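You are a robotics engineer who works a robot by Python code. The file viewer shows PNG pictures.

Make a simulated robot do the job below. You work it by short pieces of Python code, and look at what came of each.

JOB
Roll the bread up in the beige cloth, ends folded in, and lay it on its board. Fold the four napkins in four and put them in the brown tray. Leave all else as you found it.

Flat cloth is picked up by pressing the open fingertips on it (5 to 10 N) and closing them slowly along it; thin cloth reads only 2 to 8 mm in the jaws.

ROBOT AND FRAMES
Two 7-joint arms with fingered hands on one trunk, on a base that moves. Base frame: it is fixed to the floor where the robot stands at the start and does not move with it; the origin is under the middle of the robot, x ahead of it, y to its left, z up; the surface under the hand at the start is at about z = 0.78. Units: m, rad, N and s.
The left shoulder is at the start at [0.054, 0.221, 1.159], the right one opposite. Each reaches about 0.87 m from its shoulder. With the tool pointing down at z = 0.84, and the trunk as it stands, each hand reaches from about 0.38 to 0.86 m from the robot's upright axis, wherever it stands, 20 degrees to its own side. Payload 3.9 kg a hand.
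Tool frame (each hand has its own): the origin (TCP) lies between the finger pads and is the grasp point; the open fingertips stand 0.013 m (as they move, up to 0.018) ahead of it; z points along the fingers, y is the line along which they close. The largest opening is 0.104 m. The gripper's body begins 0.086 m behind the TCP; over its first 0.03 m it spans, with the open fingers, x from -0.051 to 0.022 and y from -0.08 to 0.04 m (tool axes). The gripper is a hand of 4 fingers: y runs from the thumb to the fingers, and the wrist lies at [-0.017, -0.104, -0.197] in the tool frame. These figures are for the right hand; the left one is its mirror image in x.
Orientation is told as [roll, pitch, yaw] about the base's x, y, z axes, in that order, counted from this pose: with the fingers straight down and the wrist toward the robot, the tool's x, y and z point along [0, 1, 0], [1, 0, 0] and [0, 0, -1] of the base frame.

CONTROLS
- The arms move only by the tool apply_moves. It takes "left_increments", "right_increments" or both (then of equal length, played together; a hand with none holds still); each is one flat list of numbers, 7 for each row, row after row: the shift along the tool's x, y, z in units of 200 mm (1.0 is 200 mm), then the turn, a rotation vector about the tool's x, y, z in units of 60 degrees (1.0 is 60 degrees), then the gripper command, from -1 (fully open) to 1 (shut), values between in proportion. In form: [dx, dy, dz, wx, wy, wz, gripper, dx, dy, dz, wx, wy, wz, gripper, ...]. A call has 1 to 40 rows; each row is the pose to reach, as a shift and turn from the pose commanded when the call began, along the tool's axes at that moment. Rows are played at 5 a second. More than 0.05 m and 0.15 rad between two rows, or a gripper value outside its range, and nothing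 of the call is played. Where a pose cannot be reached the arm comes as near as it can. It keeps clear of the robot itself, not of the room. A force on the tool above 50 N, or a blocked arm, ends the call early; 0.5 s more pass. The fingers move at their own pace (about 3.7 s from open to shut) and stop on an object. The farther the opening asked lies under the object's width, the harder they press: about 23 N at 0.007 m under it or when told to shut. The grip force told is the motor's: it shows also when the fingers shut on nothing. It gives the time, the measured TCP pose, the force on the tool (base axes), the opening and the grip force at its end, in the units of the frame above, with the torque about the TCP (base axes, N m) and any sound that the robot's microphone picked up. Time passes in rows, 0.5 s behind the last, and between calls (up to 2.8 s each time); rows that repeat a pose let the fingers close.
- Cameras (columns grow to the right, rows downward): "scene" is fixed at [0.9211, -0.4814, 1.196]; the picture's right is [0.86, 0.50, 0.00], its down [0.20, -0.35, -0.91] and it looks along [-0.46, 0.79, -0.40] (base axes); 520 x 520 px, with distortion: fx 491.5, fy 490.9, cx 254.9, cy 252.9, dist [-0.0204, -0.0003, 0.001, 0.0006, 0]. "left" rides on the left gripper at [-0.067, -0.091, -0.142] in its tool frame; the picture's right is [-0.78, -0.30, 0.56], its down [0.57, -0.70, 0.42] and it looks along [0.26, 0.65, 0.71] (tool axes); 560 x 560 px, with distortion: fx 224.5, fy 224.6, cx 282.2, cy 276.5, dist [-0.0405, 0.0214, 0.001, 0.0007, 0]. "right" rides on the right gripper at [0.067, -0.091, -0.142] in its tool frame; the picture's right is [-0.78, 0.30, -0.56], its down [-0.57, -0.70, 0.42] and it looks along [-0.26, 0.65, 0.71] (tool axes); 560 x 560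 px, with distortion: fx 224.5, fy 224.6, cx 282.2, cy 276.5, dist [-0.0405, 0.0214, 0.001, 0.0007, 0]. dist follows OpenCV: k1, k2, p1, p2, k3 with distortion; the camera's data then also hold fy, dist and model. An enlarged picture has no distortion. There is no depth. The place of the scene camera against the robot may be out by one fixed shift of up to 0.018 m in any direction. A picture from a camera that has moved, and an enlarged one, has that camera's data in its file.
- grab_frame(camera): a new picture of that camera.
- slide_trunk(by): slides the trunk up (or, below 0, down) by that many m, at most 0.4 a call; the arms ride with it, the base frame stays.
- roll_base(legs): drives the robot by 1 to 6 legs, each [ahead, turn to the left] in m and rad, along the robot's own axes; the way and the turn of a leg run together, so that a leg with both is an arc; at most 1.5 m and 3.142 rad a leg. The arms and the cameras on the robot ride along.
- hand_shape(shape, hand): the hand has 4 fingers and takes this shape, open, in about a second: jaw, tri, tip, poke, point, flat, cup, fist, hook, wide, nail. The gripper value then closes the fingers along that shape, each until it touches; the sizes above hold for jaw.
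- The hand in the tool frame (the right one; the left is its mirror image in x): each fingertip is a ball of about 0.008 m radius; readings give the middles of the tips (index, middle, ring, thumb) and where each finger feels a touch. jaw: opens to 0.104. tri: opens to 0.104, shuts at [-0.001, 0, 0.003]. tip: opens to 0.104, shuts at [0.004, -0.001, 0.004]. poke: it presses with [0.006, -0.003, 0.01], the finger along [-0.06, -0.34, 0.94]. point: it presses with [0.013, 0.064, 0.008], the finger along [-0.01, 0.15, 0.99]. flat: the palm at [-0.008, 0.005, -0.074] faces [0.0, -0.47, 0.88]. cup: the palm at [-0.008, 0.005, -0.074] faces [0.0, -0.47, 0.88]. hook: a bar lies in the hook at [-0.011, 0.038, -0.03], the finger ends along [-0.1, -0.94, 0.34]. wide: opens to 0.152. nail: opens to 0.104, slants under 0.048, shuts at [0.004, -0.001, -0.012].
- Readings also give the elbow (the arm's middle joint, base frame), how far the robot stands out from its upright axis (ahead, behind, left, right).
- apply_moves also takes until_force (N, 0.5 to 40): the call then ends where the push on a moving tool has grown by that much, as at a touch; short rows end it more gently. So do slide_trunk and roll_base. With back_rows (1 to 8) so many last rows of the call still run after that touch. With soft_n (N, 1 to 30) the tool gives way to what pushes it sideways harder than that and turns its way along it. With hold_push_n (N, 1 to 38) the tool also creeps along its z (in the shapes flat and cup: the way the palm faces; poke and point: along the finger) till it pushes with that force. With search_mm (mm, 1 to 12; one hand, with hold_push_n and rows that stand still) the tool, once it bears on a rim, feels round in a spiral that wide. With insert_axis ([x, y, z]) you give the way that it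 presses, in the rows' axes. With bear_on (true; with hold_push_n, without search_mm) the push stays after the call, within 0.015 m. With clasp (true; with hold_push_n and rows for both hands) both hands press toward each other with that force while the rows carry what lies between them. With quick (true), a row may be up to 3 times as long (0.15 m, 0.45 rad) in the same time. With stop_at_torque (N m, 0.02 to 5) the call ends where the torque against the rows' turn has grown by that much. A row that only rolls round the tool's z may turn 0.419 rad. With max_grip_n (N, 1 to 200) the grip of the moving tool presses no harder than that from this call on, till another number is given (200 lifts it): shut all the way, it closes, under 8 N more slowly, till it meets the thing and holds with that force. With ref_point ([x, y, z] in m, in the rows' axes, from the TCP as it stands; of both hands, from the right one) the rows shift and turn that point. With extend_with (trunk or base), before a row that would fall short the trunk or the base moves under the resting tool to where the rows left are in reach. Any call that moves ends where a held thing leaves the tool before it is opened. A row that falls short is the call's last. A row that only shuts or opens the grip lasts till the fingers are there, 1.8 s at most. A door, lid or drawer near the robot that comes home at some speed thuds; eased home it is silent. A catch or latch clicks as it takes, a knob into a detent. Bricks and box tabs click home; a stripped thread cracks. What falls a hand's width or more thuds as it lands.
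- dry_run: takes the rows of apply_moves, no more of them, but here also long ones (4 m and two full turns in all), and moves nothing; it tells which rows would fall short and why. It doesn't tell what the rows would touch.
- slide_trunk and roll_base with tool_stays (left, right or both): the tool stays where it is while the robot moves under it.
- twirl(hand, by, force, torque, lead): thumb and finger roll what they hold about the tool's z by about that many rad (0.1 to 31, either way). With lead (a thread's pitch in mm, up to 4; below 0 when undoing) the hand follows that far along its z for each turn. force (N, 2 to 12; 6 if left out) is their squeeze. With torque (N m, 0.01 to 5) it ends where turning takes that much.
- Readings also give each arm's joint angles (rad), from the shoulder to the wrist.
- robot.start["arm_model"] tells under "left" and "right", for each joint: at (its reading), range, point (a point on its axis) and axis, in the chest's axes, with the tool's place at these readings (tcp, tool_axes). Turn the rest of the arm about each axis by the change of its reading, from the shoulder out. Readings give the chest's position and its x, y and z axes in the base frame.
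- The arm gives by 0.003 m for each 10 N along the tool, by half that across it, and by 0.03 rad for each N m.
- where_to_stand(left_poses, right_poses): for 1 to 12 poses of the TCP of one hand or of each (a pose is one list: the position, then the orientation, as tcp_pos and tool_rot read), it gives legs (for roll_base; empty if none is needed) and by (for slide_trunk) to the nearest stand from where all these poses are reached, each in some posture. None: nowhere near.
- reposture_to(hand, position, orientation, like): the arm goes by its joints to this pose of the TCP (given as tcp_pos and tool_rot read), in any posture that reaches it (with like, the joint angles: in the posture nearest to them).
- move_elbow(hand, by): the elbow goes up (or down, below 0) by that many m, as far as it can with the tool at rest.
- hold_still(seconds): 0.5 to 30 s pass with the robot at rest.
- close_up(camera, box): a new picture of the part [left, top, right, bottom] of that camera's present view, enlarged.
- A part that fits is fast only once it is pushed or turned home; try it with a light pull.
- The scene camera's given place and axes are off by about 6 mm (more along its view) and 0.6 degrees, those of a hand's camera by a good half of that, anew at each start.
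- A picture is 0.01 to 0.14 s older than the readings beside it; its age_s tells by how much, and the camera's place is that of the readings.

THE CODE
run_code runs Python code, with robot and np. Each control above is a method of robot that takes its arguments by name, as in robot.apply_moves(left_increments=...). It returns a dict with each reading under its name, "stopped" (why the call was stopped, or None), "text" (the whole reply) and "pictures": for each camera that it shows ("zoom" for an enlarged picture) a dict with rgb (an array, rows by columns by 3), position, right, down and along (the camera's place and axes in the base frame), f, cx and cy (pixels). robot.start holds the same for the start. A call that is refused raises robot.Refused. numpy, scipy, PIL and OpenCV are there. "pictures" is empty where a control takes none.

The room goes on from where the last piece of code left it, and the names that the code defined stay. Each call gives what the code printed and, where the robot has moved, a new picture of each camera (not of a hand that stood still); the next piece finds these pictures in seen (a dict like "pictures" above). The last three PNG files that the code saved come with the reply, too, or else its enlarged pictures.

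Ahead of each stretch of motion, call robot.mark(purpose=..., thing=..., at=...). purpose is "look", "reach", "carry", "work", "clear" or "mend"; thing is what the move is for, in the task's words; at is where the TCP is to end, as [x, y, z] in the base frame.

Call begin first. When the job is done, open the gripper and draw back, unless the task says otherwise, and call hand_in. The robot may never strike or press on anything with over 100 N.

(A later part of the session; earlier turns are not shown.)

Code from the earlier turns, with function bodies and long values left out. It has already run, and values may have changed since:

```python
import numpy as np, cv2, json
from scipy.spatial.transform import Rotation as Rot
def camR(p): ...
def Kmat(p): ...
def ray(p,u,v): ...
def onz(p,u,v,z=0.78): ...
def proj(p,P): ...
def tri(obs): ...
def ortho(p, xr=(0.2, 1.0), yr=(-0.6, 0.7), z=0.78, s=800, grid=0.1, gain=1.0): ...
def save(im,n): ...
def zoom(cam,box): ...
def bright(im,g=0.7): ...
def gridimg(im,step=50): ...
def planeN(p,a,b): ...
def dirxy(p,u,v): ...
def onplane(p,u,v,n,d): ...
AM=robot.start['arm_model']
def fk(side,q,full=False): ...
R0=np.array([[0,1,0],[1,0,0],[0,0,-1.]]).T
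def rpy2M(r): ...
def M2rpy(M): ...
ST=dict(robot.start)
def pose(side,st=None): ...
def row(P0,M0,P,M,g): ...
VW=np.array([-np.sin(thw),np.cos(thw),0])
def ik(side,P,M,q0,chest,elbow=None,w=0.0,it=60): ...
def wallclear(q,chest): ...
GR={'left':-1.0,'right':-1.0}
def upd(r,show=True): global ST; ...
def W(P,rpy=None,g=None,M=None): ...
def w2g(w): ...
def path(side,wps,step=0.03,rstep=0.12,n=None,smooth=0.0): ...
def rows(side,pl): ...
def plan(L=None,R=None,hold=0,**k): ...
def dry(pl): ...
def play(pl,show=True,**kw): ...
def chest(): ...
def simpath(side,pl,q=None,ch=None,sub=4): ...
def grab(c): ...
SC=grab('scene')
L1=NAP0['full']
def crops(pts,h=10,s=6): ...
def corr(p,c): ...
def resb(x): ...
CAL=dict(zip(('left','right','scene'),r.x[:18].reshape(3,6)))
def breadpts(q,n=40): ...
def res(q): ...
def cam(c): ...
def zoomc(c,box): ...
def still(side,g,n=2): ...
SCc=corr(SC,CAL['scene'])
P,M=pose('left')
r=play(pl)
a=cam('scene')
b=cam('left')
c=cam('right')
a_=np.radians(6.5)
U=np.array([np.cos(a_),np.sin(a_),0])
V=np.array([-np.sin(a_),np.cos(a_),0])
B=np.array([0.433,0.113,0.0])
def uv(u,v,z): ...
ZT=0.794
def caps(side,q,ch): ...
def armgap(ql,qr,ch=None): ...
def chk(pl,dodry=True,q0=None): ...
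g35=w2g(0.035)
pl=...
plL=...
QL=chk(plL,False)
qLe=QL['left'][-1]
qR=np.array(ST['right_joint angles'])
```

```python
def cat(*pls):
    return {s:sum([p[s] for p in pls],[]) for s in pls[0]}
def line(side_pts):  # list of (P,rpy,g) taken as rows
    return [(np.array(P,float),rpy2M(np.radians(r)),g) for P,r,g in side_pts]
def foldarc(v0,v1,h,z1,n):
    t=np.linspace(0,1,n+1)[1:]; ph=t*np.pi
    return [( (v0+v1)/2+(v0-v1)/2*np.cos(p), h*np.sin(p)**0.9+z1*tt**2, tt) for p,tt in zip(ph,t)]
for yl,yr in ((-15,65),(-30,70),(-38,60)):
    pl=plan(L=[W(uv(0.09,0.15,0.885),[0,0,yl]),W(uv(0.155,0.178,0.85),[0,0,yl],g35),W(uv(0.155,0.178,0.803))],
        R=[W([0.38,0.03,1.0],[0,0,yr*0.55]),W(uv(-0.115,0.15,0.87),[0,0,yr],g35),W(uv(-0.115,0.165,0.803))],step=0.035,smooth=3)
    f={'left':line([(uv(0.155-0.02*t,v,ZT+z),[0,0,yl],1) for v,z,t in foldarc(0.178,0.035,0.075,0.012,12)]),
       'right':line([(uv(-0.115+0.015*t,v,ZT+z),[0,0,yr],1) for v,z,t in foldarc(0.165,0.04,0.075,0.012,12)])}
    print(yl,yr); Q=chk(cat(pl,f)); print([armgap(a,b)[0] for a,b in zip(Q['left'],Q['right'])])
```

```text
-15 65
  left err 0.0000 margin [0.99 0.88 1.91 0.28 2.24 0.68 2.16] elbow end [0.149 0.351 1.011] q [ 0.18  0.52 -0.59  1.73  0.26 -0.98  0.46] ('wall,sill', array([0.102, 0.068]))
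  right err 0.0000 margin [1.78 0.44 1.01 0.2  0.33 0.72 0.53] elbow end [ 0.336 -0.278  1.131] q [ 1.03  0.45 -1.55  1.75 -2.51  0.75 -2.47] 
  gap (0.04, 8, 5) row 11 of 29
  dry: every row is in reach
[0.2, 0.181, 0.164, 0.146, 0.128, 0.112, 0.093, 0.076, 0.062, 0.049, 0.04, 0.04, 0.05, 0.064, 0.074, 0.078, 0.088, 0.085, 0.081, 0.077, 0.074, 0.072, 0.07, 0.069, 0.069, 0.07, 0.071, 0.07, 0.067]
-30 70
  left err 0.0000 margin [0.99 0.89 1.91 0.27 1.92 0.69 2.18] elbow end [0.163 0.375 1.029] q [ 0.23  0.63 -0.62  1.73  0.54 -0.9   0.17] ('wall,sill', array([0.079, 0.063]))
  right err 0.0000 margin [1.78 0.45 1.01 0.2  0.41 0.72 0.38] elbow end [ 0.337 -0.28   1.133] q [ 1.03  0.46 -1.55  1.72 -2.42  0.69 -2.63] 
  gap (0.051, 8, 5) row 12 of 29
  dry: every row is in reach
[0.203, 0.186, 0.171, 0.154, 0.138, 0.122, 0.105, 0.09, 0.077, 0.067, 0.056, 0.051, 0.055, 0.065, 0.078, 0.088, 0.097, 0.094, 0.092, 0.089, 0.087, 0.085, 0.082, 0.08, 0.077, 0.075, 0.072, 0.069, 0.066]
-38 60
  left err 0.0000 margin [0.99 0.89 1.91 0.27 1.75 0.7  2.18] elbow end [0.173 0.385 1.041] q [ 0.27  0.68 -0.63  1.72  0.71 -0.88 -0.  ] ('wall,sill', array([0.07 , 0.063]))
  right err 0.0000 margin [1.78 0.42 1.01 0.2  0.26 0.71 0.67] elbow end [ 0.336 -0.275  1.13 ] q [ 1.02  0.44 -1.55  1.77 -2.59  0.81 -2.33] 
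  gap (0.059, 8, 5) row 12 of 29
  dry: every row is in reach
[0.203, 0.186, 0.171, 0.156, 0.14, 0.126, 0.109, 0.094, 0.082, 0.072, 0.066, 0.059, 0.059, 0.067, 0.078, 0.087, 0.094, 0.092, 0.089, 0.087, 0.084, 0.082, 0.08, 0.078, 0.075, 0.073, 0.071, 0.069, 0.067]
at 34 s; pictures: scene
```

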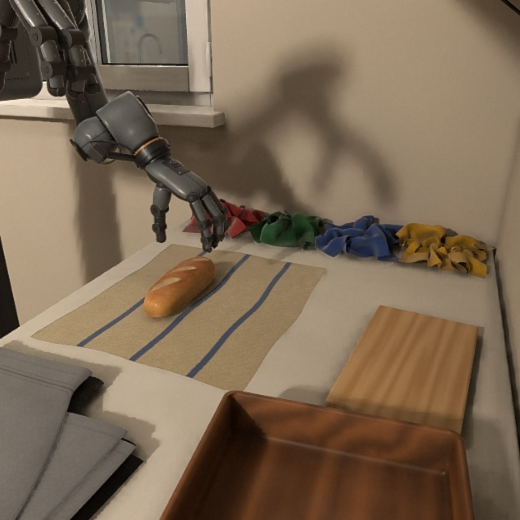

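```python
yl,yr=-12,70
robot.mark(purpose='reach',thing='beige cloth, left end',at=list(uv(0.155,0.181,ZT)))
pl=plan(L=[W(uv(0.09,0.15,0.885),[0,0,yl]),W(uv(0.155,0.181,0.85),[0,0,yl],g35),W(uv(0.155,0.181,0.803))],
        R=[W([0.37,0.02,1.0],[0,0,yr*0.55],-0.2),W(uv(-0.12,0.145,0.87),[0,0,yr],g35),W(uv(-0.113,0.159,0.803))],step=0.033,smooth=3)
chk(pl); r=play(pl,max_grip_n=200)
print(ST['left_fingertips'],ST['right_fingertips'])
```

```text
left err 0.0000 margin [0.99 0.87 1.91 0.29 2.29 0.68 2.15] elbow end [0.124 0.403 1.039] q [ 0.09  0.71 -0.38  1.69  0.55 -0.86  0.24] ('wall,sill', array([0.107, 0.071]))
  right err 0.0000 margin [1.79 0.47 1.04 0.17 0.42 0.73 0.41] elbow end [ 0.326 -0.169  1.111] q [ 1.04  0.07 -1.52  1.4  -2.45  0.76 -2.59] 
  gap (0.045, 8, 5) row 12 of 18
  dry: every row is in reach
t 37.4 stopped stopped in row 9 (left hand): the arm was blocked; the commanded pose is now the measured one chest [0.0005, -0.0012, 1.2605]
  l [0.4836, 0.2259, 0.8828] [-0.3 -1.  -6.1] F [-0.3, -0.1, -0.1] w 0.0816 g 0.1 el [0.0579, 0.3811, 1.0169] q [-0.134, 0.614, -0.372, 2.183, 0.213, -1.178, 0.515]
  r [0.3776, 0.0103, 1.0092] [-0.2 -0.1 36.9] F [-0.1, -0.4, 0.4] w 0.0337 g 21.9 el [0.3079, -0.407, 1.232] q [1.115, 1.005, -1.129, 2.32, -2.243, 1.197, -2.18]
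  rows 18 wall s 3
[[-0.0108, 0.0478, 0.0035], [0.0117, 0.048, 0.0044], [0.0331, 0.0477, -0.0003], [-0.0001, -0.049, 0.003]] [[0.0092, 0.0206, 0.0019], [-0.0108, 0.0276, 0.0034], [-0.033, 0.0368, 0.0004], [0.0023, -0.0087, -0.0001]]
at 38 s; hardest press of base, trunk or arm so far: 35 N; pictures: scene, right, left
```

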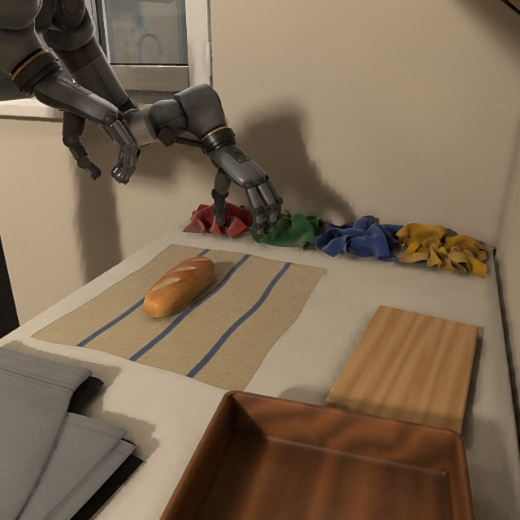

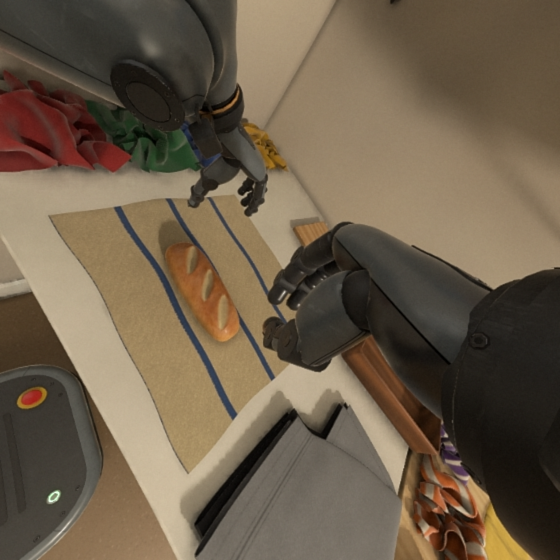

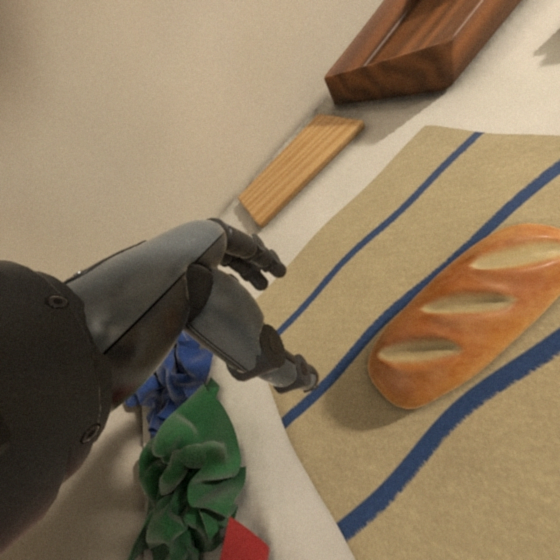

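```python
print(r['text'])
L1c=corr(L1,CAL['left'])
im=cv2.resize(bright(L1['rgb'])[460:560,290:490],None,fx=5,fy=5,interpolation=cv2.INTER_CUBIC); save(im,'a.png')
im=cv2.resize(bright(SC['rgb'])[60:160,140:260],None,fx=6,fy=6,interpolation=cv2.INTER_CUBIC); save(im,'b.png')
z=zoomc('right',[0,0,320,320]); save(bright(z['rgb']),'c.png')
```

```text
t: 37.4
left_tcp_pos: [0.4836, 0.2259, 0.8828]
left_tool_rot: [-0.005, -0.018, -0.107]
left_force: [-0.3, -0.1, -0.1]
left_torque: [0.02, -0.04, 0.01]
left_width: 0.0816
left_grasp_force: 0.1
left_shape: jaw
left_fingertips: [[-0.0108, 0.0478, 0.0035], [0.0117, 0.048, 0.0044], [0.0331, 0.0477, -0.0003], [-0.0001, -0.049, 0.003]]
left_joint angles: [-0.134, 0.614, -0.372, 2.183, 0.213, -1.178, 0.515]
left_elbow: [0.0579, 0.3811, 1.0169]
right_tcp_pos: [0.3776, 0.0103, 1.0092]
right_tool_rot: [-0.003, -0.002, 0.644]
right_force: [-0.1, -0.4, 0.4]
right_torque: [0.04, -0.01, 0.01]
right_width: 0.0337
right_grasp_force: 21.9
right_shape: jaw
right_fingertips: [[0.0092, 0.0206, 0.0019], [-0.0108, 0.0276, 0.0034], [-0.033, 0.0368, 0.0004], [0.0023, -0.0087, -0.0001]]
right_joint angles: [1.115, 1.005, -1.129, 2.32, -2.243, 1.197, -2.18]
right_elbow: [0.3079, -0.407, 1.232]
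left joints allow a turn about the tool's z of: [4.014, -1.222]
right joints allow a turn about the tool's z of: [5.585, -0.524]
the left forearm leant on something, up to 39 N
trunk travel left (down, up): [-0.713, 0.227]
robot x, y, heading: [0.0022, 0.0004, 0.004]
stands out: [0.56, 0.24, 0.46, 0.47]
chest position: [0.0005, -0.0012, 1.2605]
chest axes: [[1.0, -0.0004, -0.0003], [0.0004, 1.0, 0.0011], [0.0003, -0.0011, 1.0]]
hardest press of base, trunk or arm so far: 35 N
stops so far: 1
stopped in row 9 (left hand): the arm was blocked; the commanded pose is now the measured one
at 38 s; hardest press of base, trunk or arm so far: 35 N; pictures: a.png, b.png, c.png
```

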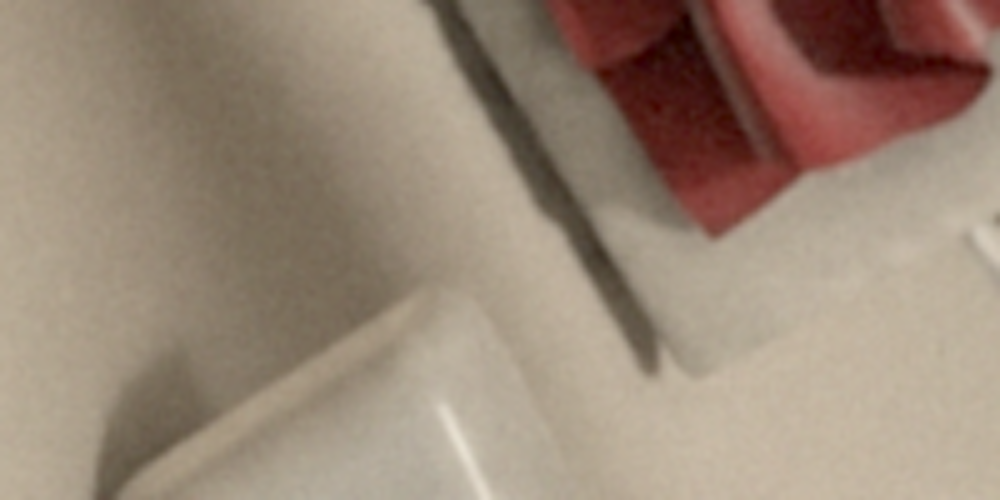

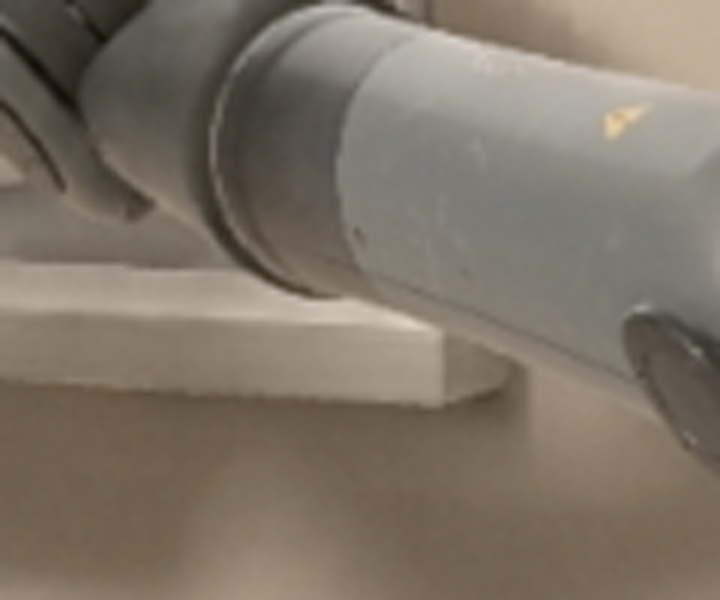

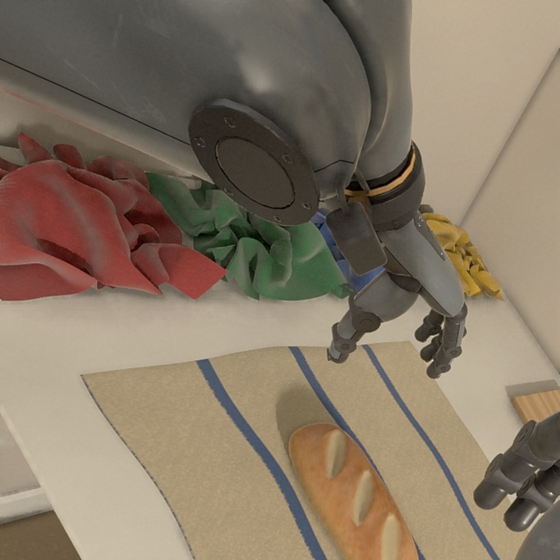

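```python
print('sill front top corner',tri([(L1c,290+425/5,460+305/5),(SCc,140+443/6,60+328/6)]))
print('sill front bottom corner',tri([(L1c,290+450/5,460+287/5),(SCc,140+443/6,60+405/6)]))
print('sill wall top',tri([(L1c,290+115/5,460+495/5),(SCc,224.5,113)]))
X,_=tri([(L1c,290+425/5,460+305/5),(SCc,140+443/6,60+328/6)]); print(X@VW)
for u,v in ((140,112),(60,107),(0,103)): print(onz(SCc,u,v,X[2]))
print('table corner',onz(L1c,290+690/5,460+378/5))
q=np.array(ST['left_joint angles']); p,m,pp,ax=fk('left',q,True); print(pp+chest(),(pp+chest())@VW, ax[3])
```

```text
sill front top corner (array([0.2524, 0.4866, 1.0278]), [array([-3.2, -3.3]), array([-0.9,  0.1])])
sill front bottom corner (array([0.2473, 0.4938, 0.9972]), [array([-1.8, -1.7]), array([-0.5,  0.1])])
sill wall top (array([0.2453, 0.5408, 1.0247]), [array([-3.7, -4.7]), array([-1.2,  0.3])])
0.45323919687145864
[0.0684 0.4432 1.0278]
[-0.1928  0.4227  1.0278]
[-0.4315  0.4108  1.0278]
table corner [0.184  0.5257 0.78  ]
[[0.0704 0.1522 1.2606]
 [0.0676 0.2217 1.2607]
 [0.0566 0.2714 1.1905]
 [0.058  0.3798 1.0169]
 [0.1595 0.33   1.0132]
 [0.3781 0.2551 1.0772]
 [0.4117 0.2512 1.0339]] [0.1428 0.2121 0.2628 0.3702 0.3088 0.2086 0.2007] [-0.3986 -0.7765 -0.488 ]
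at 38 s; hardest press of base, trunk or arm so far: 35 N; pictures: none, as the robot has not moved
```

```python
def wallclear(q,ch):
    # surface clearances (m) of the left arm to the wall and to the sill
    p,m,pts,ax=fk('left',q,True); pts=pts+ch; p=p+ch
    C=np.vstack([np.linspace(pts[1],pts[3],8),np.linspace(pts[3],pts[4],5),np.linspace(pts[4],pts[5],8),np.linspace(pts[5],pts[6],3),np.linspace(pts[6],p+m@[0.015,0.02,-0.05],5),[p+m@[0.035,0.04,0]]])
    rad=np.r_[np.linspace(0.06,0.085,8),np.linspace(0.085,0.055,5),np.full(8,0.055),np.full(3,0.055),np.full(5,0.04),0.015]
    v=C@VW
    dw=(0.505-v-rad).min()
    ds=(np.sqrt(np.maximum(0.450-v,0)**2+np.maximum(np.abs(C[:,2]-1.012)-0.018,0)**2+np.maximum(C[:,0]-0.26,0)**2)-rad).min()
    return round(float(dw),3),round(float(ds),3)
def swivel(side,q,dz):
    q=np.array(q,float); z0=fk(side,q,True)[2][3][2]; P,M=fk(side,q); last=None
    for k in range(600):
        p,m,pts,ax=fk(side,q,True)
        if (pts[3][2]-z0)*np.sign(dz)>=abs(dz): break
        J=np.vstack([np.cross(ax,p-pts).T,0.3*ax.T]); n=np.linalg.svd(J)[2][-1]
        g=np.cross(ax[:3],pts[3]-pts[:3]).T@n[:3]; q=q+0.005*n*np.sign(g[2]*dz)
    q,e,pts=ik(side,P,M,q,np.zeros(3)); return q
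qL=np.array(ST['left_joint angles']); print(wallclear(qL,chest()))
pl=plan(L=[W(uv(0.13,0.17,0.865),[0,0,yl],g35),W(uv(0.155,0.181,0.84),[0,0,yl],g35),W(uv(0.155,0.181,0.803))],
        R=[W(uv(-0.12,0.145,0.87),[0,0,yr],g35),W(uv(-0.113,0.159,0.803))],step=0.03,smooth=2)
for dz in (-0.025,-0.035,-0.042):
    q=swivel('left',qL,dz); print(dz,fk('left',q,True)[2][3]+chest(),wallclear(q,chest())); chk(pl,False,q0={'left':q})
```

```text
(0.05, -0.005)
-0.025 [0.0487 0.3301 0.9917] (0.098, 0.043)
  left err 0.0000 margin [1.01 0.83 2.3  0.37 2.37 0.78 2.7 ] elbow end [0.118 0.355 1.007] q [ 0.06  0.5  -0.2   1.67  0.48 -0.98  0.03] ('wall,sill', array([0.071, 0.016]))
  right err 0.0000 margin [1.84 0.46 1.04 0.23 0.42 0.82 0.41] elbow end [ 0.326 -0.169  1.111] q [ 1.04  0.06 -1.52  1.39 -2.45  0.76 -2.59] 
  gap (0.039, 8, 5) row 5 of 12
-0.035 [0.0463 0.301  0.9819] (0.127, 0.072)
  left err 0.0000 margin [1.01 0.72 2.35 0.38 2.41 0.75 2.79] elbow end [0.118 0.333 0.996] q [ 0.06  0.41 -0.12  1.67  0.45 -1.02 -0.05] ('wall,sill', array([0.096, 0.041]))
  right err 0.0000 margin [1.84 0.46 1.04 0.23 0.42 0.82 0.41] elbow end [ 0.326 -0.169  1.111] q [ 1.04  0.06 -1.52  1.39 -2.45  0.76 -2.59] 
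  gap (0.033, 2, 5) row 10 of 12
-0.042 [0.0457 0.269  0.9748] (0.158, 0.104)
  left err 0.0000 margin [1.   0.61 2.39 0.39 2.46 0.72 2.87] elbow end [0.121 0.31  0.988] q [ 0.07  0.32 -0.05  1.66  0.4  -1.06 -0.13] ('wall,sill', array([0.122, 0.067]))
  right err 0.0000 margin [1.84 0.46 1.04 0.23 0.42 0.82 0.41] elbow end [ 0.326 -0.169  1.111] q [ 1.04  0.06 -1.52  1.39 -2.45  0.76 -2.59] 
  gap (0.023, 2, 5) row 9 of 12
at 38 s; hardest press of base, trunk or arm so far: 35 N; pictures: none, as the robot has not moved
```

```python
robot.mark(purpose='mend',thing='left elbow off the sill',at=list(pose('left')[0]))
GR['right']=g35; GR['left']=-0.55
r=upd(robot.move_elbow(hand='left',by=-0.035)); print(wallclear(np.array(ST['left_joint angles']),chest()))
yl=-22
pl=plan(L=[W(uv(0.13,0.17,0.865),[0,0,yl],g35),W(uv(0.155,0.179,0.84),[0,0,yl],g35),W(uv(0.155,0.179,0.803))],
        R=[W(uv(-0.12,0.12,0.88),[0,0,yr],g35),W(uv(-0.115,0.155,0.84),[0,0,yr],g35),W(uv(-0.115,0.159,0.803))],step=0.025,smooth=2)
f={'left':line([(uv(0.155-0.02*t,v,ZT+z),[0,0,yl],1) for v,z,t in foldarc(0.179,0.035,0.075,0.012,12)]),
   'right':line([(uv(-0.115+0.015*t,v,ZT+z),[0,0,yr],1) for v,z,t in foldarc(0.159,0.04,0.075,0.012,12)])}
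Q=chk(cat(pl,f)); print([armgap(a,b)[0] for a,b in zip(Q['left'],Q['right'])])
```

```text
t 39.0 stopped None chest [0.0003, -0.0006, 1.261]
  l [0.483, 0.2264, 0.8824] [-0.3 -0.9 -6.1] F [-0.3, 0.0, -0.4] w 0.0816 g 0.0 el [0.0459, 0.3049, 0.9829] q [-0.171, 0.311, -0.251, 2.162, 0.122, -1.262, 0.244]
  r [0.3773, 0.0102, 1.0092] [-0.3 -0.1 36.8] F [0.2, -0.1, 0.1] w 0.0563 g 0.0 el [0.307, -0.4071, 1.2321] q [1.115, 1.005, -1.131, 2.321, -2.244, 1.197, -2.18]
(0.124, 0.069)
  left err 0.0000 margin [1.   0.7  2.2  0.38 2.23 0.76 2.76] elbow end [0.133 0.295 0.986] q [ 0.11  0.3  -0.37  1.71  0.29 -1.05  0.05] ('wall,sill', array([0.077, 0.022]))
  right err 0.0000 margin [1.85 0.46 1.02 0.22 0.41 0.82 0.37] elbow end [ 0.335 -0.281  1.131] q [ 1.02  0.46 -1.55  1.72 -2.42  0.69 -2.64] 
  gap (0.045, 2, 5) row 20 of 26
  dry: every row is in reach
[0.084, 0.072, 0.062, 0.054, 0.051, 0.051, 0.055, 0.061, 0.067, 0.06, 0.053, 0.052, 0.057, 0.066, 0.063, 0.058, 0.053, 0.049, 0.047, 0.045, 0.045, 0.047, 0.05, 0.054, 0.058, 0.063]
at 39 s; hardest press of base, trunk or arm so far: 35 N; pictures: scene, right
```

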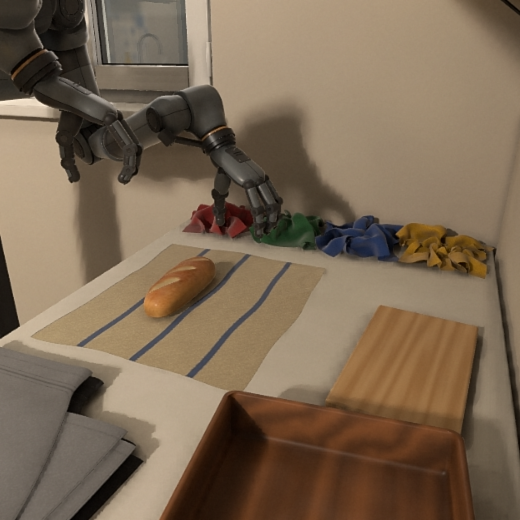

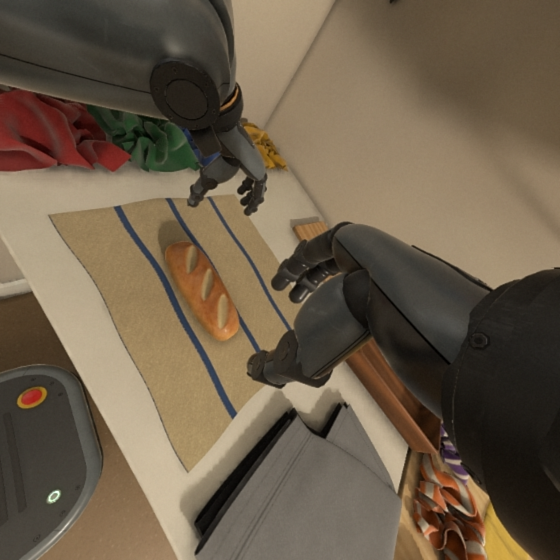

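```python
yl=-16
robot.mark(purpose='reach',thing='beige cloth, left end',at=list(uv(0.155,0.18,ZT)))
pl=plan(L=[W(uv(0.13,0.17,0.865),[0,0,yl],g35),W(uv(0.155,0.18,0.84),[0,0,yl],g35),W(uv(0.155,0.18,0.803))],
        R=[W(uv(-0.12,0.115,0.88),[0,0,yr],g35),W(uv(-0.115,0.155,0.835),[0,0,yr],g35),W(uv(-0.115,0.159,0.803))],step=0.025,smooth=2)
chk(pl); r=play(pl); print(wallclear(np.array(ST['left_joint angles']),chest()))
print(ST['left_fingertips'],ST['right_fingertips'])
```

```text
left err 0.0000 margin [1.   0.73 2.34 0.38 2.34 0.75 2.79] elbow end [0.121 0.341 1.   ] q [ 0.07  0.44 -0.13  1.66  0.52 -1.02 -0.12] ('wall,sill', array([0.086, 0.031]))
  right err 0.0000 margin [1.85 0.46 1.05 0.22 0.41 0.82 0.41] elbow end [ 0.324 -0.169  1.11 ] q [ 1.04  0.06 -1.52  1.4  -2.45  0.77 -2.59] 
  gap (0.046, 2, 5) row 12 of 14
  dry: every row is in reach
t 42.4 stopped None chest [0.0002, 0.0, 1.2605]
  l [0.5674, 0.3094, 0.8032] [ -0.1   0.  -15.9] F [-0.5, -0.1, -0.2] w 0.034 g 0.1 el [0.1219, 0.3431, 1.001] q [0.072, 0.447, -0.134, 1.658, 0.522, -1.018, -0.112]
  r [0.3004, 0.259, 0.8037] [-0.1  0.  70.1] F [0.2, -0.1, 0.2] w 0.0347 g 0.0 el [0.3248, -0.1671, 1.111] q [1.045, 0.059, -1.525, 1.401, -2.45, 0.764, -2.583]
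  rows 14 wall s 3
(0.093, 0.038)
[[-0.0086, 0.0247, 0.0044], [0.0109, 0.0256, 0.0037], [0.0328, 0.0251, -0.0003], [0.0002, -0.0267, 0.003]] [[0.009, 0.0247, 0.0037], [-0.0113, 0.0263, 0.0041], [-0.0328, 0.0258, 0.0003], [-0.0001, -0.0261, 0.0025]]
at 42 s; hardest press of base, trunk or arm so far: 35 N; pictures: scene, right, left
```

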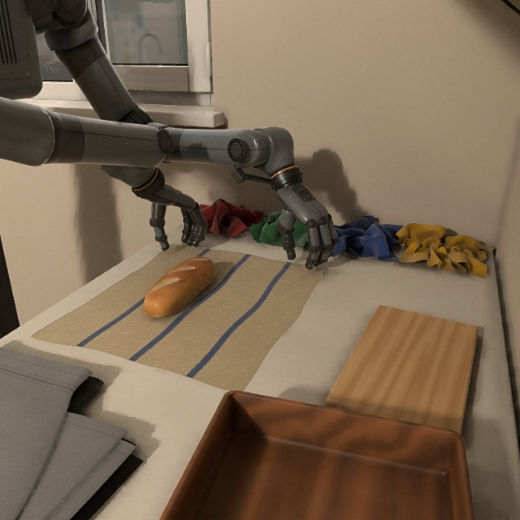

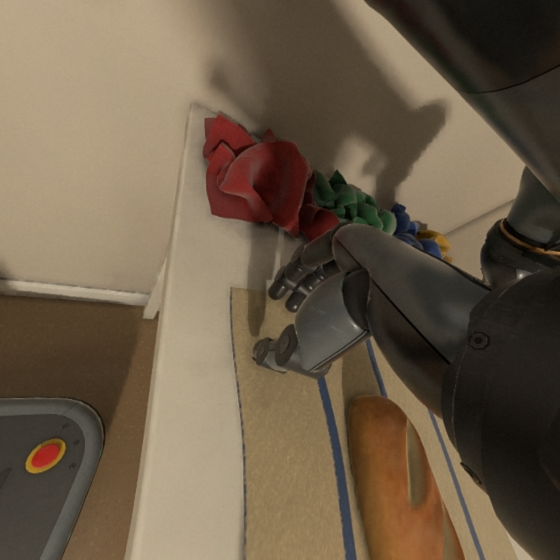

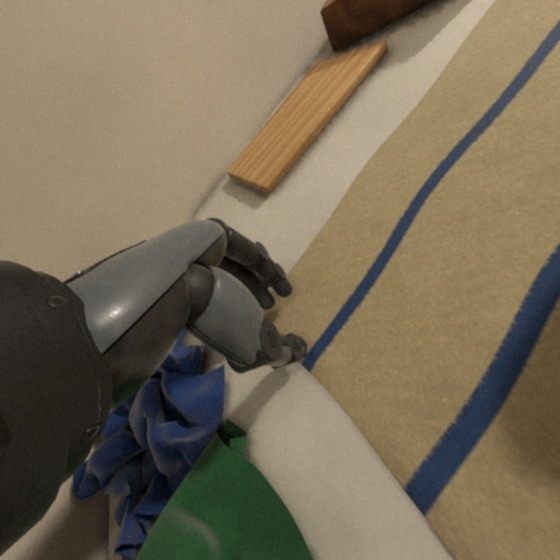

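```python
def tips(side):
    P,M=pose(side); return P+np.array(ST[side+'_fingertips'])@M.T
def zoomat(c,P,half):
    p=cam(c); u,v=proj(p,np.array(P)); n=p['rgb'].shape[0]
    u=np.clip(u,half,n-half); v=np.clip(v,half,n-half)
    return zoomc(c,[u-half,v-half,u+half,v+half])
def draw(p,Ps,col=(255,0,0),g=0.75,im=None,rad=3):
    im=bright(p['rgb'],g).copy() if im is None else im
    for P in Ps:
        u,v=proj(p,np.array(P)); 
        if abs(u)<3000 and abs(v)<3000: cv2.circle(im,(int(round(u)),int(round(v))),rad,col,1,cv2.LINE_AA)
    return im
def handview(sides=('left','right'),z=0.782,half=70,name='a.png',scene=True):
    ims=[]
    for s in sides:
        T=tips(s); G=T.copy(); G[:,2]=z
        p=zoomat(s,pose(s)[0]-[0,0,0.015],half); im=draw(p,T,(0,255,0)); ims.append(draw(p,G,(255,0,0),im=im)[20:540])
    if scene:
        C=np.mean([pose(s)[0] for s in sides],0); d=max(np.abs(proj(cam('scene'),np.array([pose(s)[0] for s in sides]))-proj(cam('scene'),C)).max()+45,55)
        p=zoomat('scene',C,d); im=None
        for s in sides: im=draw(p,tips(s),(0,255,0),im=im)
        ims.append(im)
    save(np.hstack(ims),name)
handview()
```

```text
at 42 s; hardest press of base, trunk or arm so far: 35 N; pictures: a.png
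```

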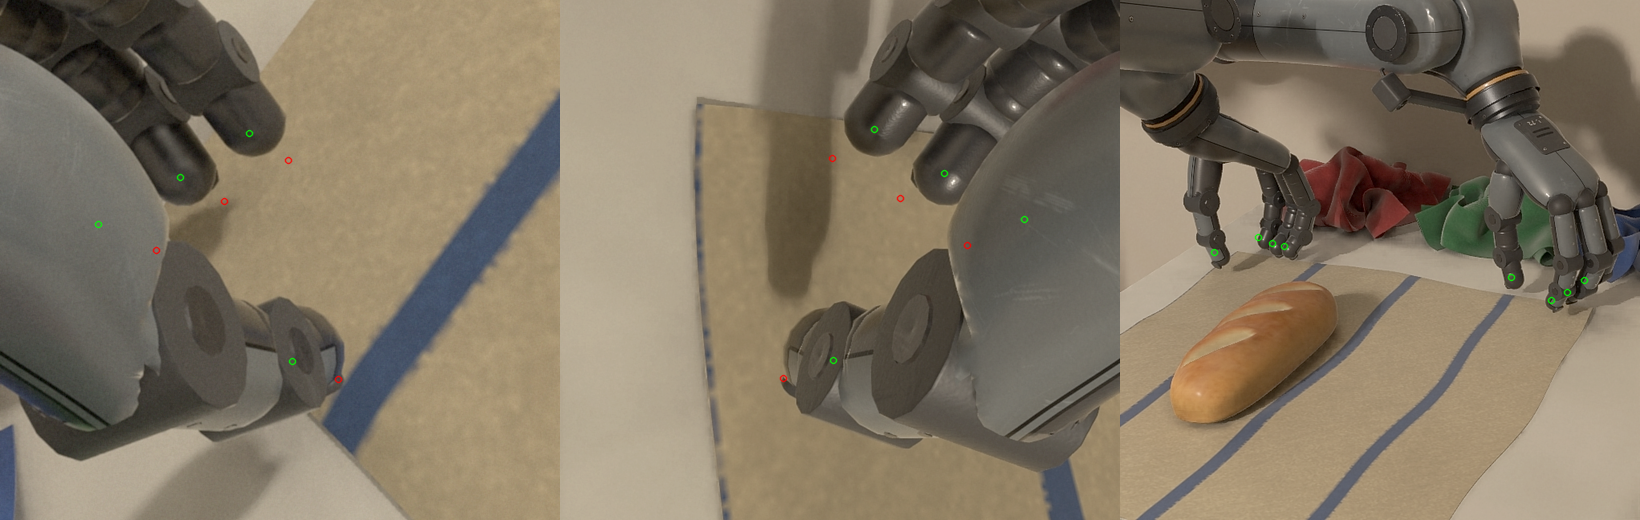

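```python
def pinch(sides,dz=0.005,f=7,nwait=4,nclose=5,shift=None,**kw):
    pl={}
    for s in sides:
        P,M=pose(s); g0=GR[s]; Pn=P-[0,0,dz[s] if isinstance(dz,dict) else dz]
        sh=np.zeros(3) if shift is None or s not in shift else np.array(shift[s])
        pl[s]=[(Pn,M,g0)]*nwait+[(Pn+sh*k/nclose,M,g0+(1-g0)*k/nclose) for k in range(1,nclose+1)]+[(Pn+sh,M,1.0)]*2
    r=play(pl,hold_push_n=f,**kw)
    for s in sides: print(s,ST[s+'_fingertips'],r.get(s+'_touch'))
    return r
robot.mark(purpose='work',thing='beige cloth, left end',at=list(uv(0.135,0.035,0.81)))
r=pinch(('left','right')); print(r['text'][-600:]); handview()
```

```text
t 44.5 stopped stopped in row 6 (left hand): the held thing left the tool; the commanded pose is now the measured one chest [-0.001, -0.0001, 1.2605]
  l [0.568, 0.3086, 0.7921] [ -0.1  -0.3 -15.9] F [-1.6, 0.2, 6.4] w 0.0187 g 0.1 el [0.1222, 0.3412, 0.9999] q [0.073, 0.438, -0.143, 1.625, 0.52, -0.981, -0.124]
  r [0.2998, 0.2598, 0.7918] [ 0.  -0.1 70. ] F [0.7, 0.4, 2.7] w 0.0121 g 10.1 el [0.3221, -0.165, 1.107] q [1.031, 0.047, -1.541, 1.367, -2.459, 0.737, -2.583]
  rows 11 wall s 8
left [[-0.0076, 0.0185, 0.0045], [0.0107, 0.0184, 0.004], [0.0313, 0.0184, 0.0002], [-0.0003, -0.018, 0.0028]] None
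right [[0.0085, 0.0102, 0.0021], [-0.0113, 0.0118, 0.0022], [-0.029, 0.0095, 0.0014], [0.0011, -0.0036, -0.0014]] None
0.737, -2.583]
right_elbow: [0.3221, -0.165, 1.107]
left joints allow a turn about the tool's z of: [1.92, -0.524]
right joints allow a turn about the tool's z of: [0.873, -0.175]
trunk travel left (down, up): [-0.713, 0.227]
robot x, y, heading: [0.0022, 0.0004, 0.002]
stands out: [0.63, 0.24, 0.41, 0.29]
chest position: [-0.001, -0.0001, 1.2605]
chest axes: [[1.0, -0.001, 0.0008], [0.001, 1.0, 0.0002], [-0.0009, -0.0002, 1.0]]
hardest press of base, trunk or arm so far: 35 N
stops so far: 1
stopped in row 6 (left hand): the held thing left the tool; the commanded pose is now the measured one
at 45 s; hardest press of base, trunk or arm so far: 35 N; pictures: scene, right, left, a.png
```

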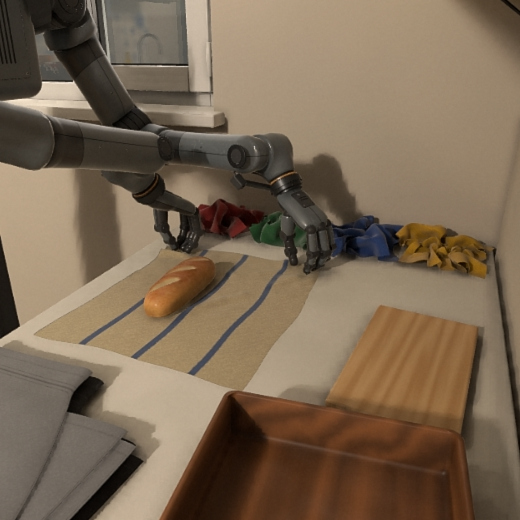

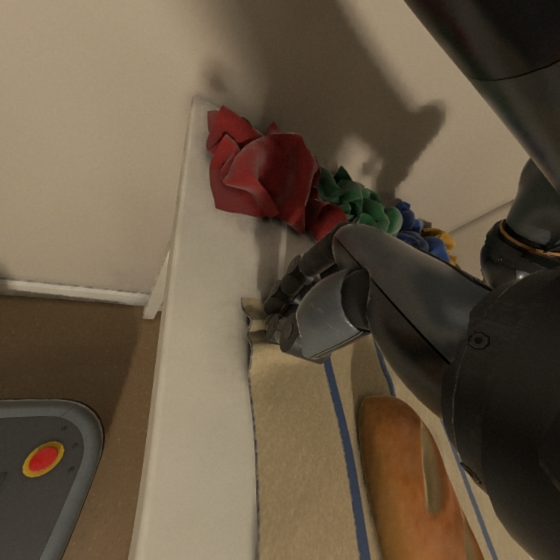

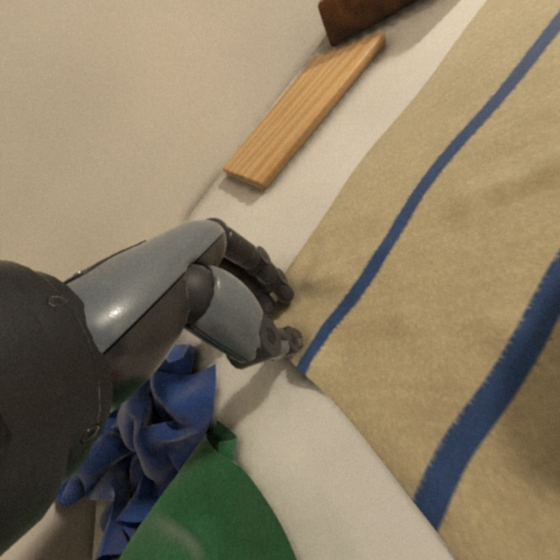

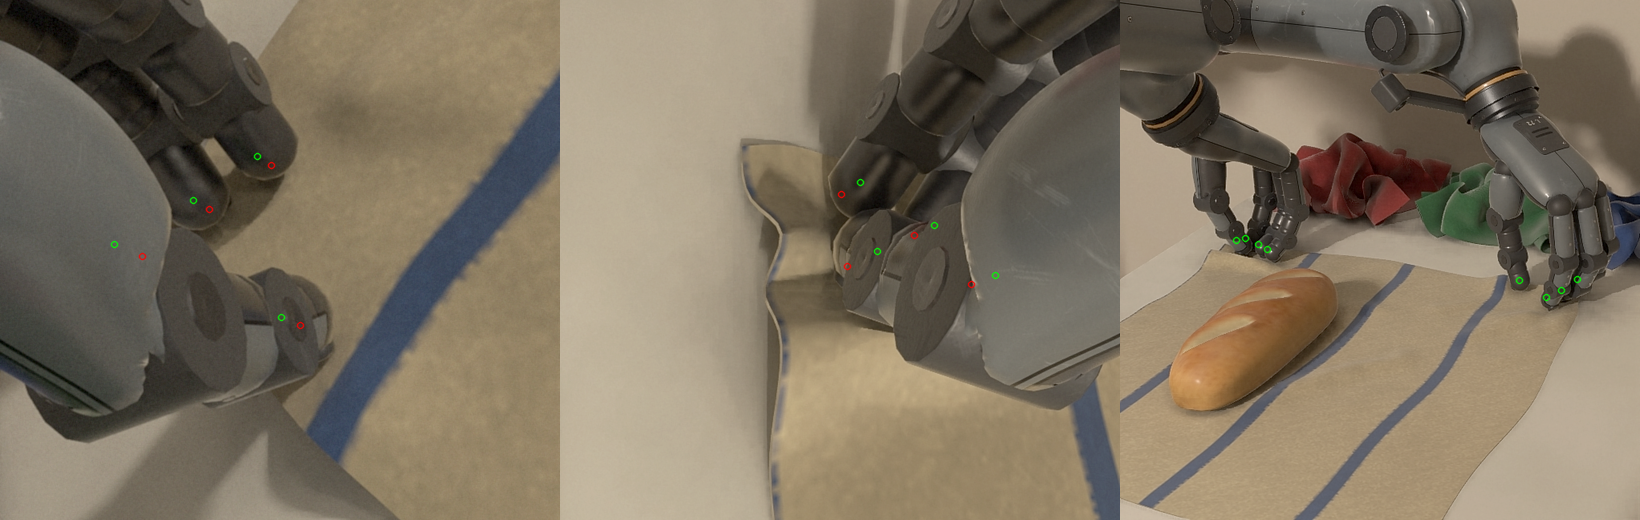

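```python
GR['left']=w2g(0.0187); GR['right']=1.0
pl={'left':[(pose('left')[0],pose('left')[1],g) for g in (w2g(0.0187),w2g(0.012),1,1,1)],'right':still('right',1.0,5)}
r=play(pl,hold_push_n=7); print(ST['left_fingertips'],ST['right_fingertips'],r.get('left_touch'),r.get('right_touch')); handview()
```

```text
t 46.2 stopped stopped in row 1 (right hand): the held thing left the tool; the commanded pose is now the measured one chest [-0.0005, -0.0001, 1.2605]
  l [0.5683, 0.3081, 0.7911] [ -0.1  -0.1 -15.9] F [-0.1, -0.2, 2.9] w 0.0134 g 5.0 el [0.123, 0.3399, 0.9999] q [0.075, 0.436, -0.145, 1.621, 0.52, -0.983, -0.122]
  r [0.3008, 0.261, 0.7939] [ 0.1 -0.4 70.1] F [0.4, -0.3, 4.9] w 0.0 g 0.0 el [0.322, -0.165, 1.1081] q [1.035, 0.047, -1.539, 1.367, -2.456, 0.731, -2.585]
  rows 5 wall s 6
[[-0.0079, 0.0113, 0.0028], [0.0109, 0.0133, 0.0026], [0.0294, 0.0104, -0.0003], [-0.0012, -0.011, 0.0009]] [[0.0072, 0.0072, 0.0042], [-0.0107, 0.0064, 0.0042], [-0.0289, 0.0013, 0.001], [-0.0009, -0.0065, 0.003]] None None
at 47 s; hardest press of base, trunk or arm so far: 35 N; pictures: scene, right, left, a.png
```

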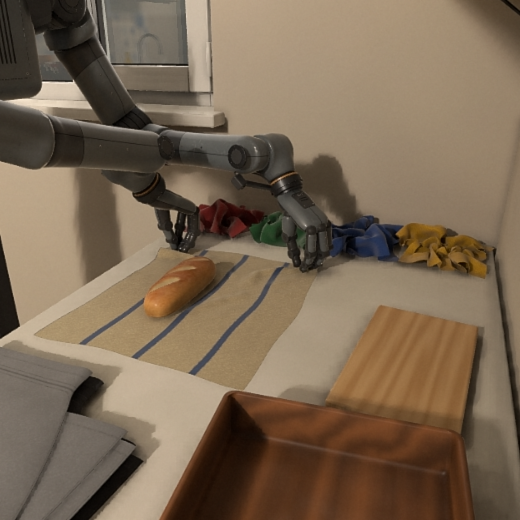

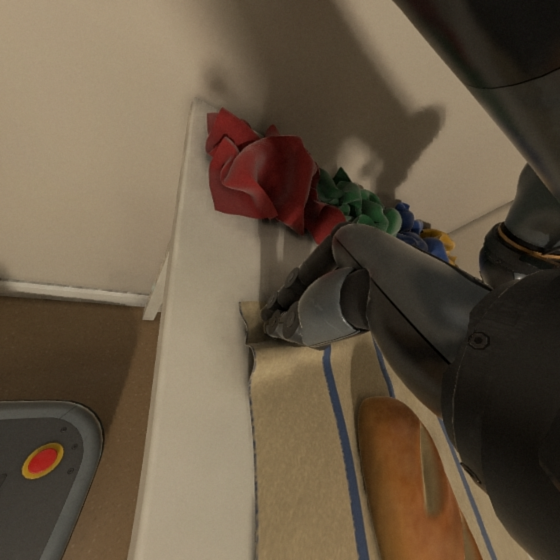

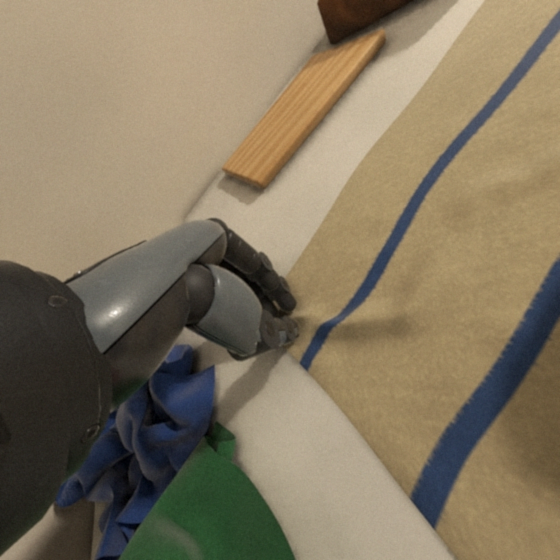

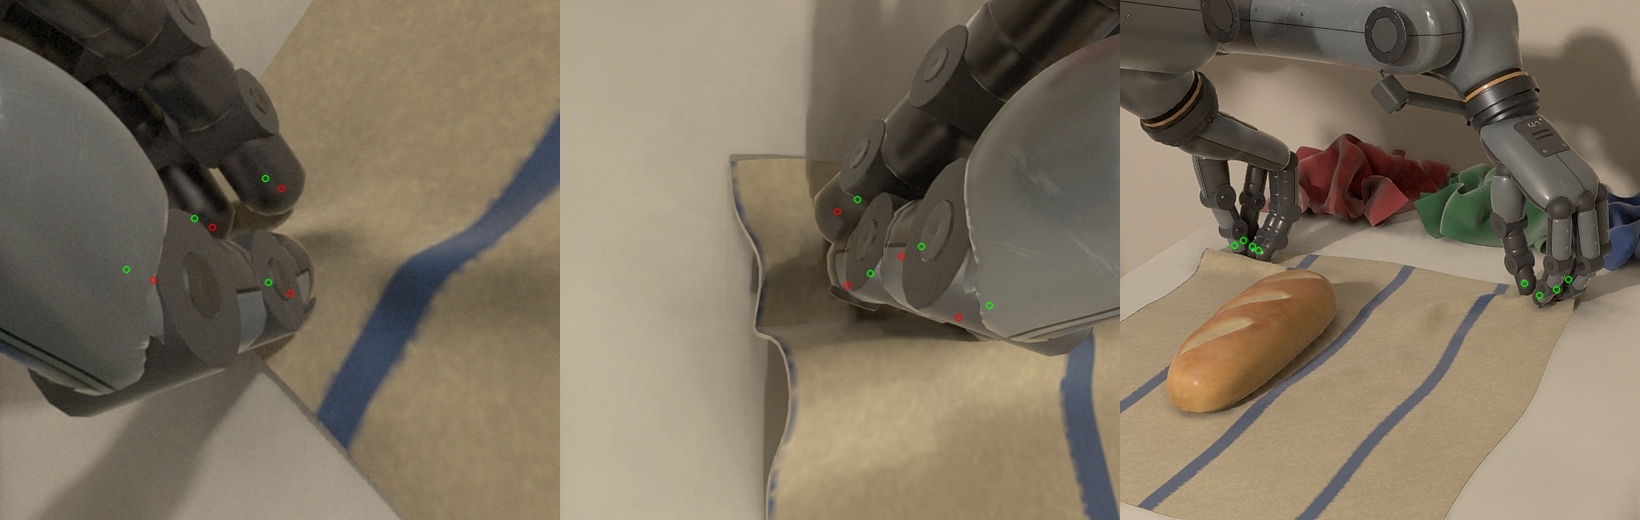

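```python
def Mt(yaw,pitch=0,roll=0):
    # yaw about z; pitch<0: thumb side lower (fingers point forward); roll about the hand's own forward axis
    return Rot.from_euler('ZYX',np.radians([yaw,pitch,roll])).as_matrix()@R0
robot.mark(purpose='mend',thing='beige cloth, left end',at=list(uv(0.15,0.18,ZT)))
g50=w2g(0.05)
pl={}
for s,y in(('left',yl),('right',yr)):
    P,M=pose(s); pl[s]=[(P+[0,0,0.008],M,GR[s]),(P+[0,0,0.012],Mt(y,-2),g50),(P+[0,0,0.012],Mt(y,-2),g50-1e-3),(P+[0,0,0.012],Mt(y,-2),g50)]
r=play(pl); handview(half=85)
```

```text
t 48.1 stopped None chest [-0.0001, 0.0001, 1.2606]
  l [0.5683, 0.3087, 0.8013] [  0.1  -2.  -15.9] F [-0.3, -0.1, -0.2] w 0.0479 g 0.1 el [0.1162, 0.3419, 0.999] q [0.052, 0.44, -0.133, 1.665, 0.52, -0.97, -0.122]
  r [0.3006, 0.2605, 0.8039] [ 0.2 -1.6 70.1] F [0.4, 0.0, 0.0] w 0.0475 g 0.1 el [0.3262, -0.1709, 1.1111] q [1.042, 0.072, -1.531, 1.415, -2.477, 0.738, -2.559]
  rows 4 wall s 4
at 48 s; hardest press of base, trunk or arm so far: 35 N; pictures: scene, right, left, a.png
```

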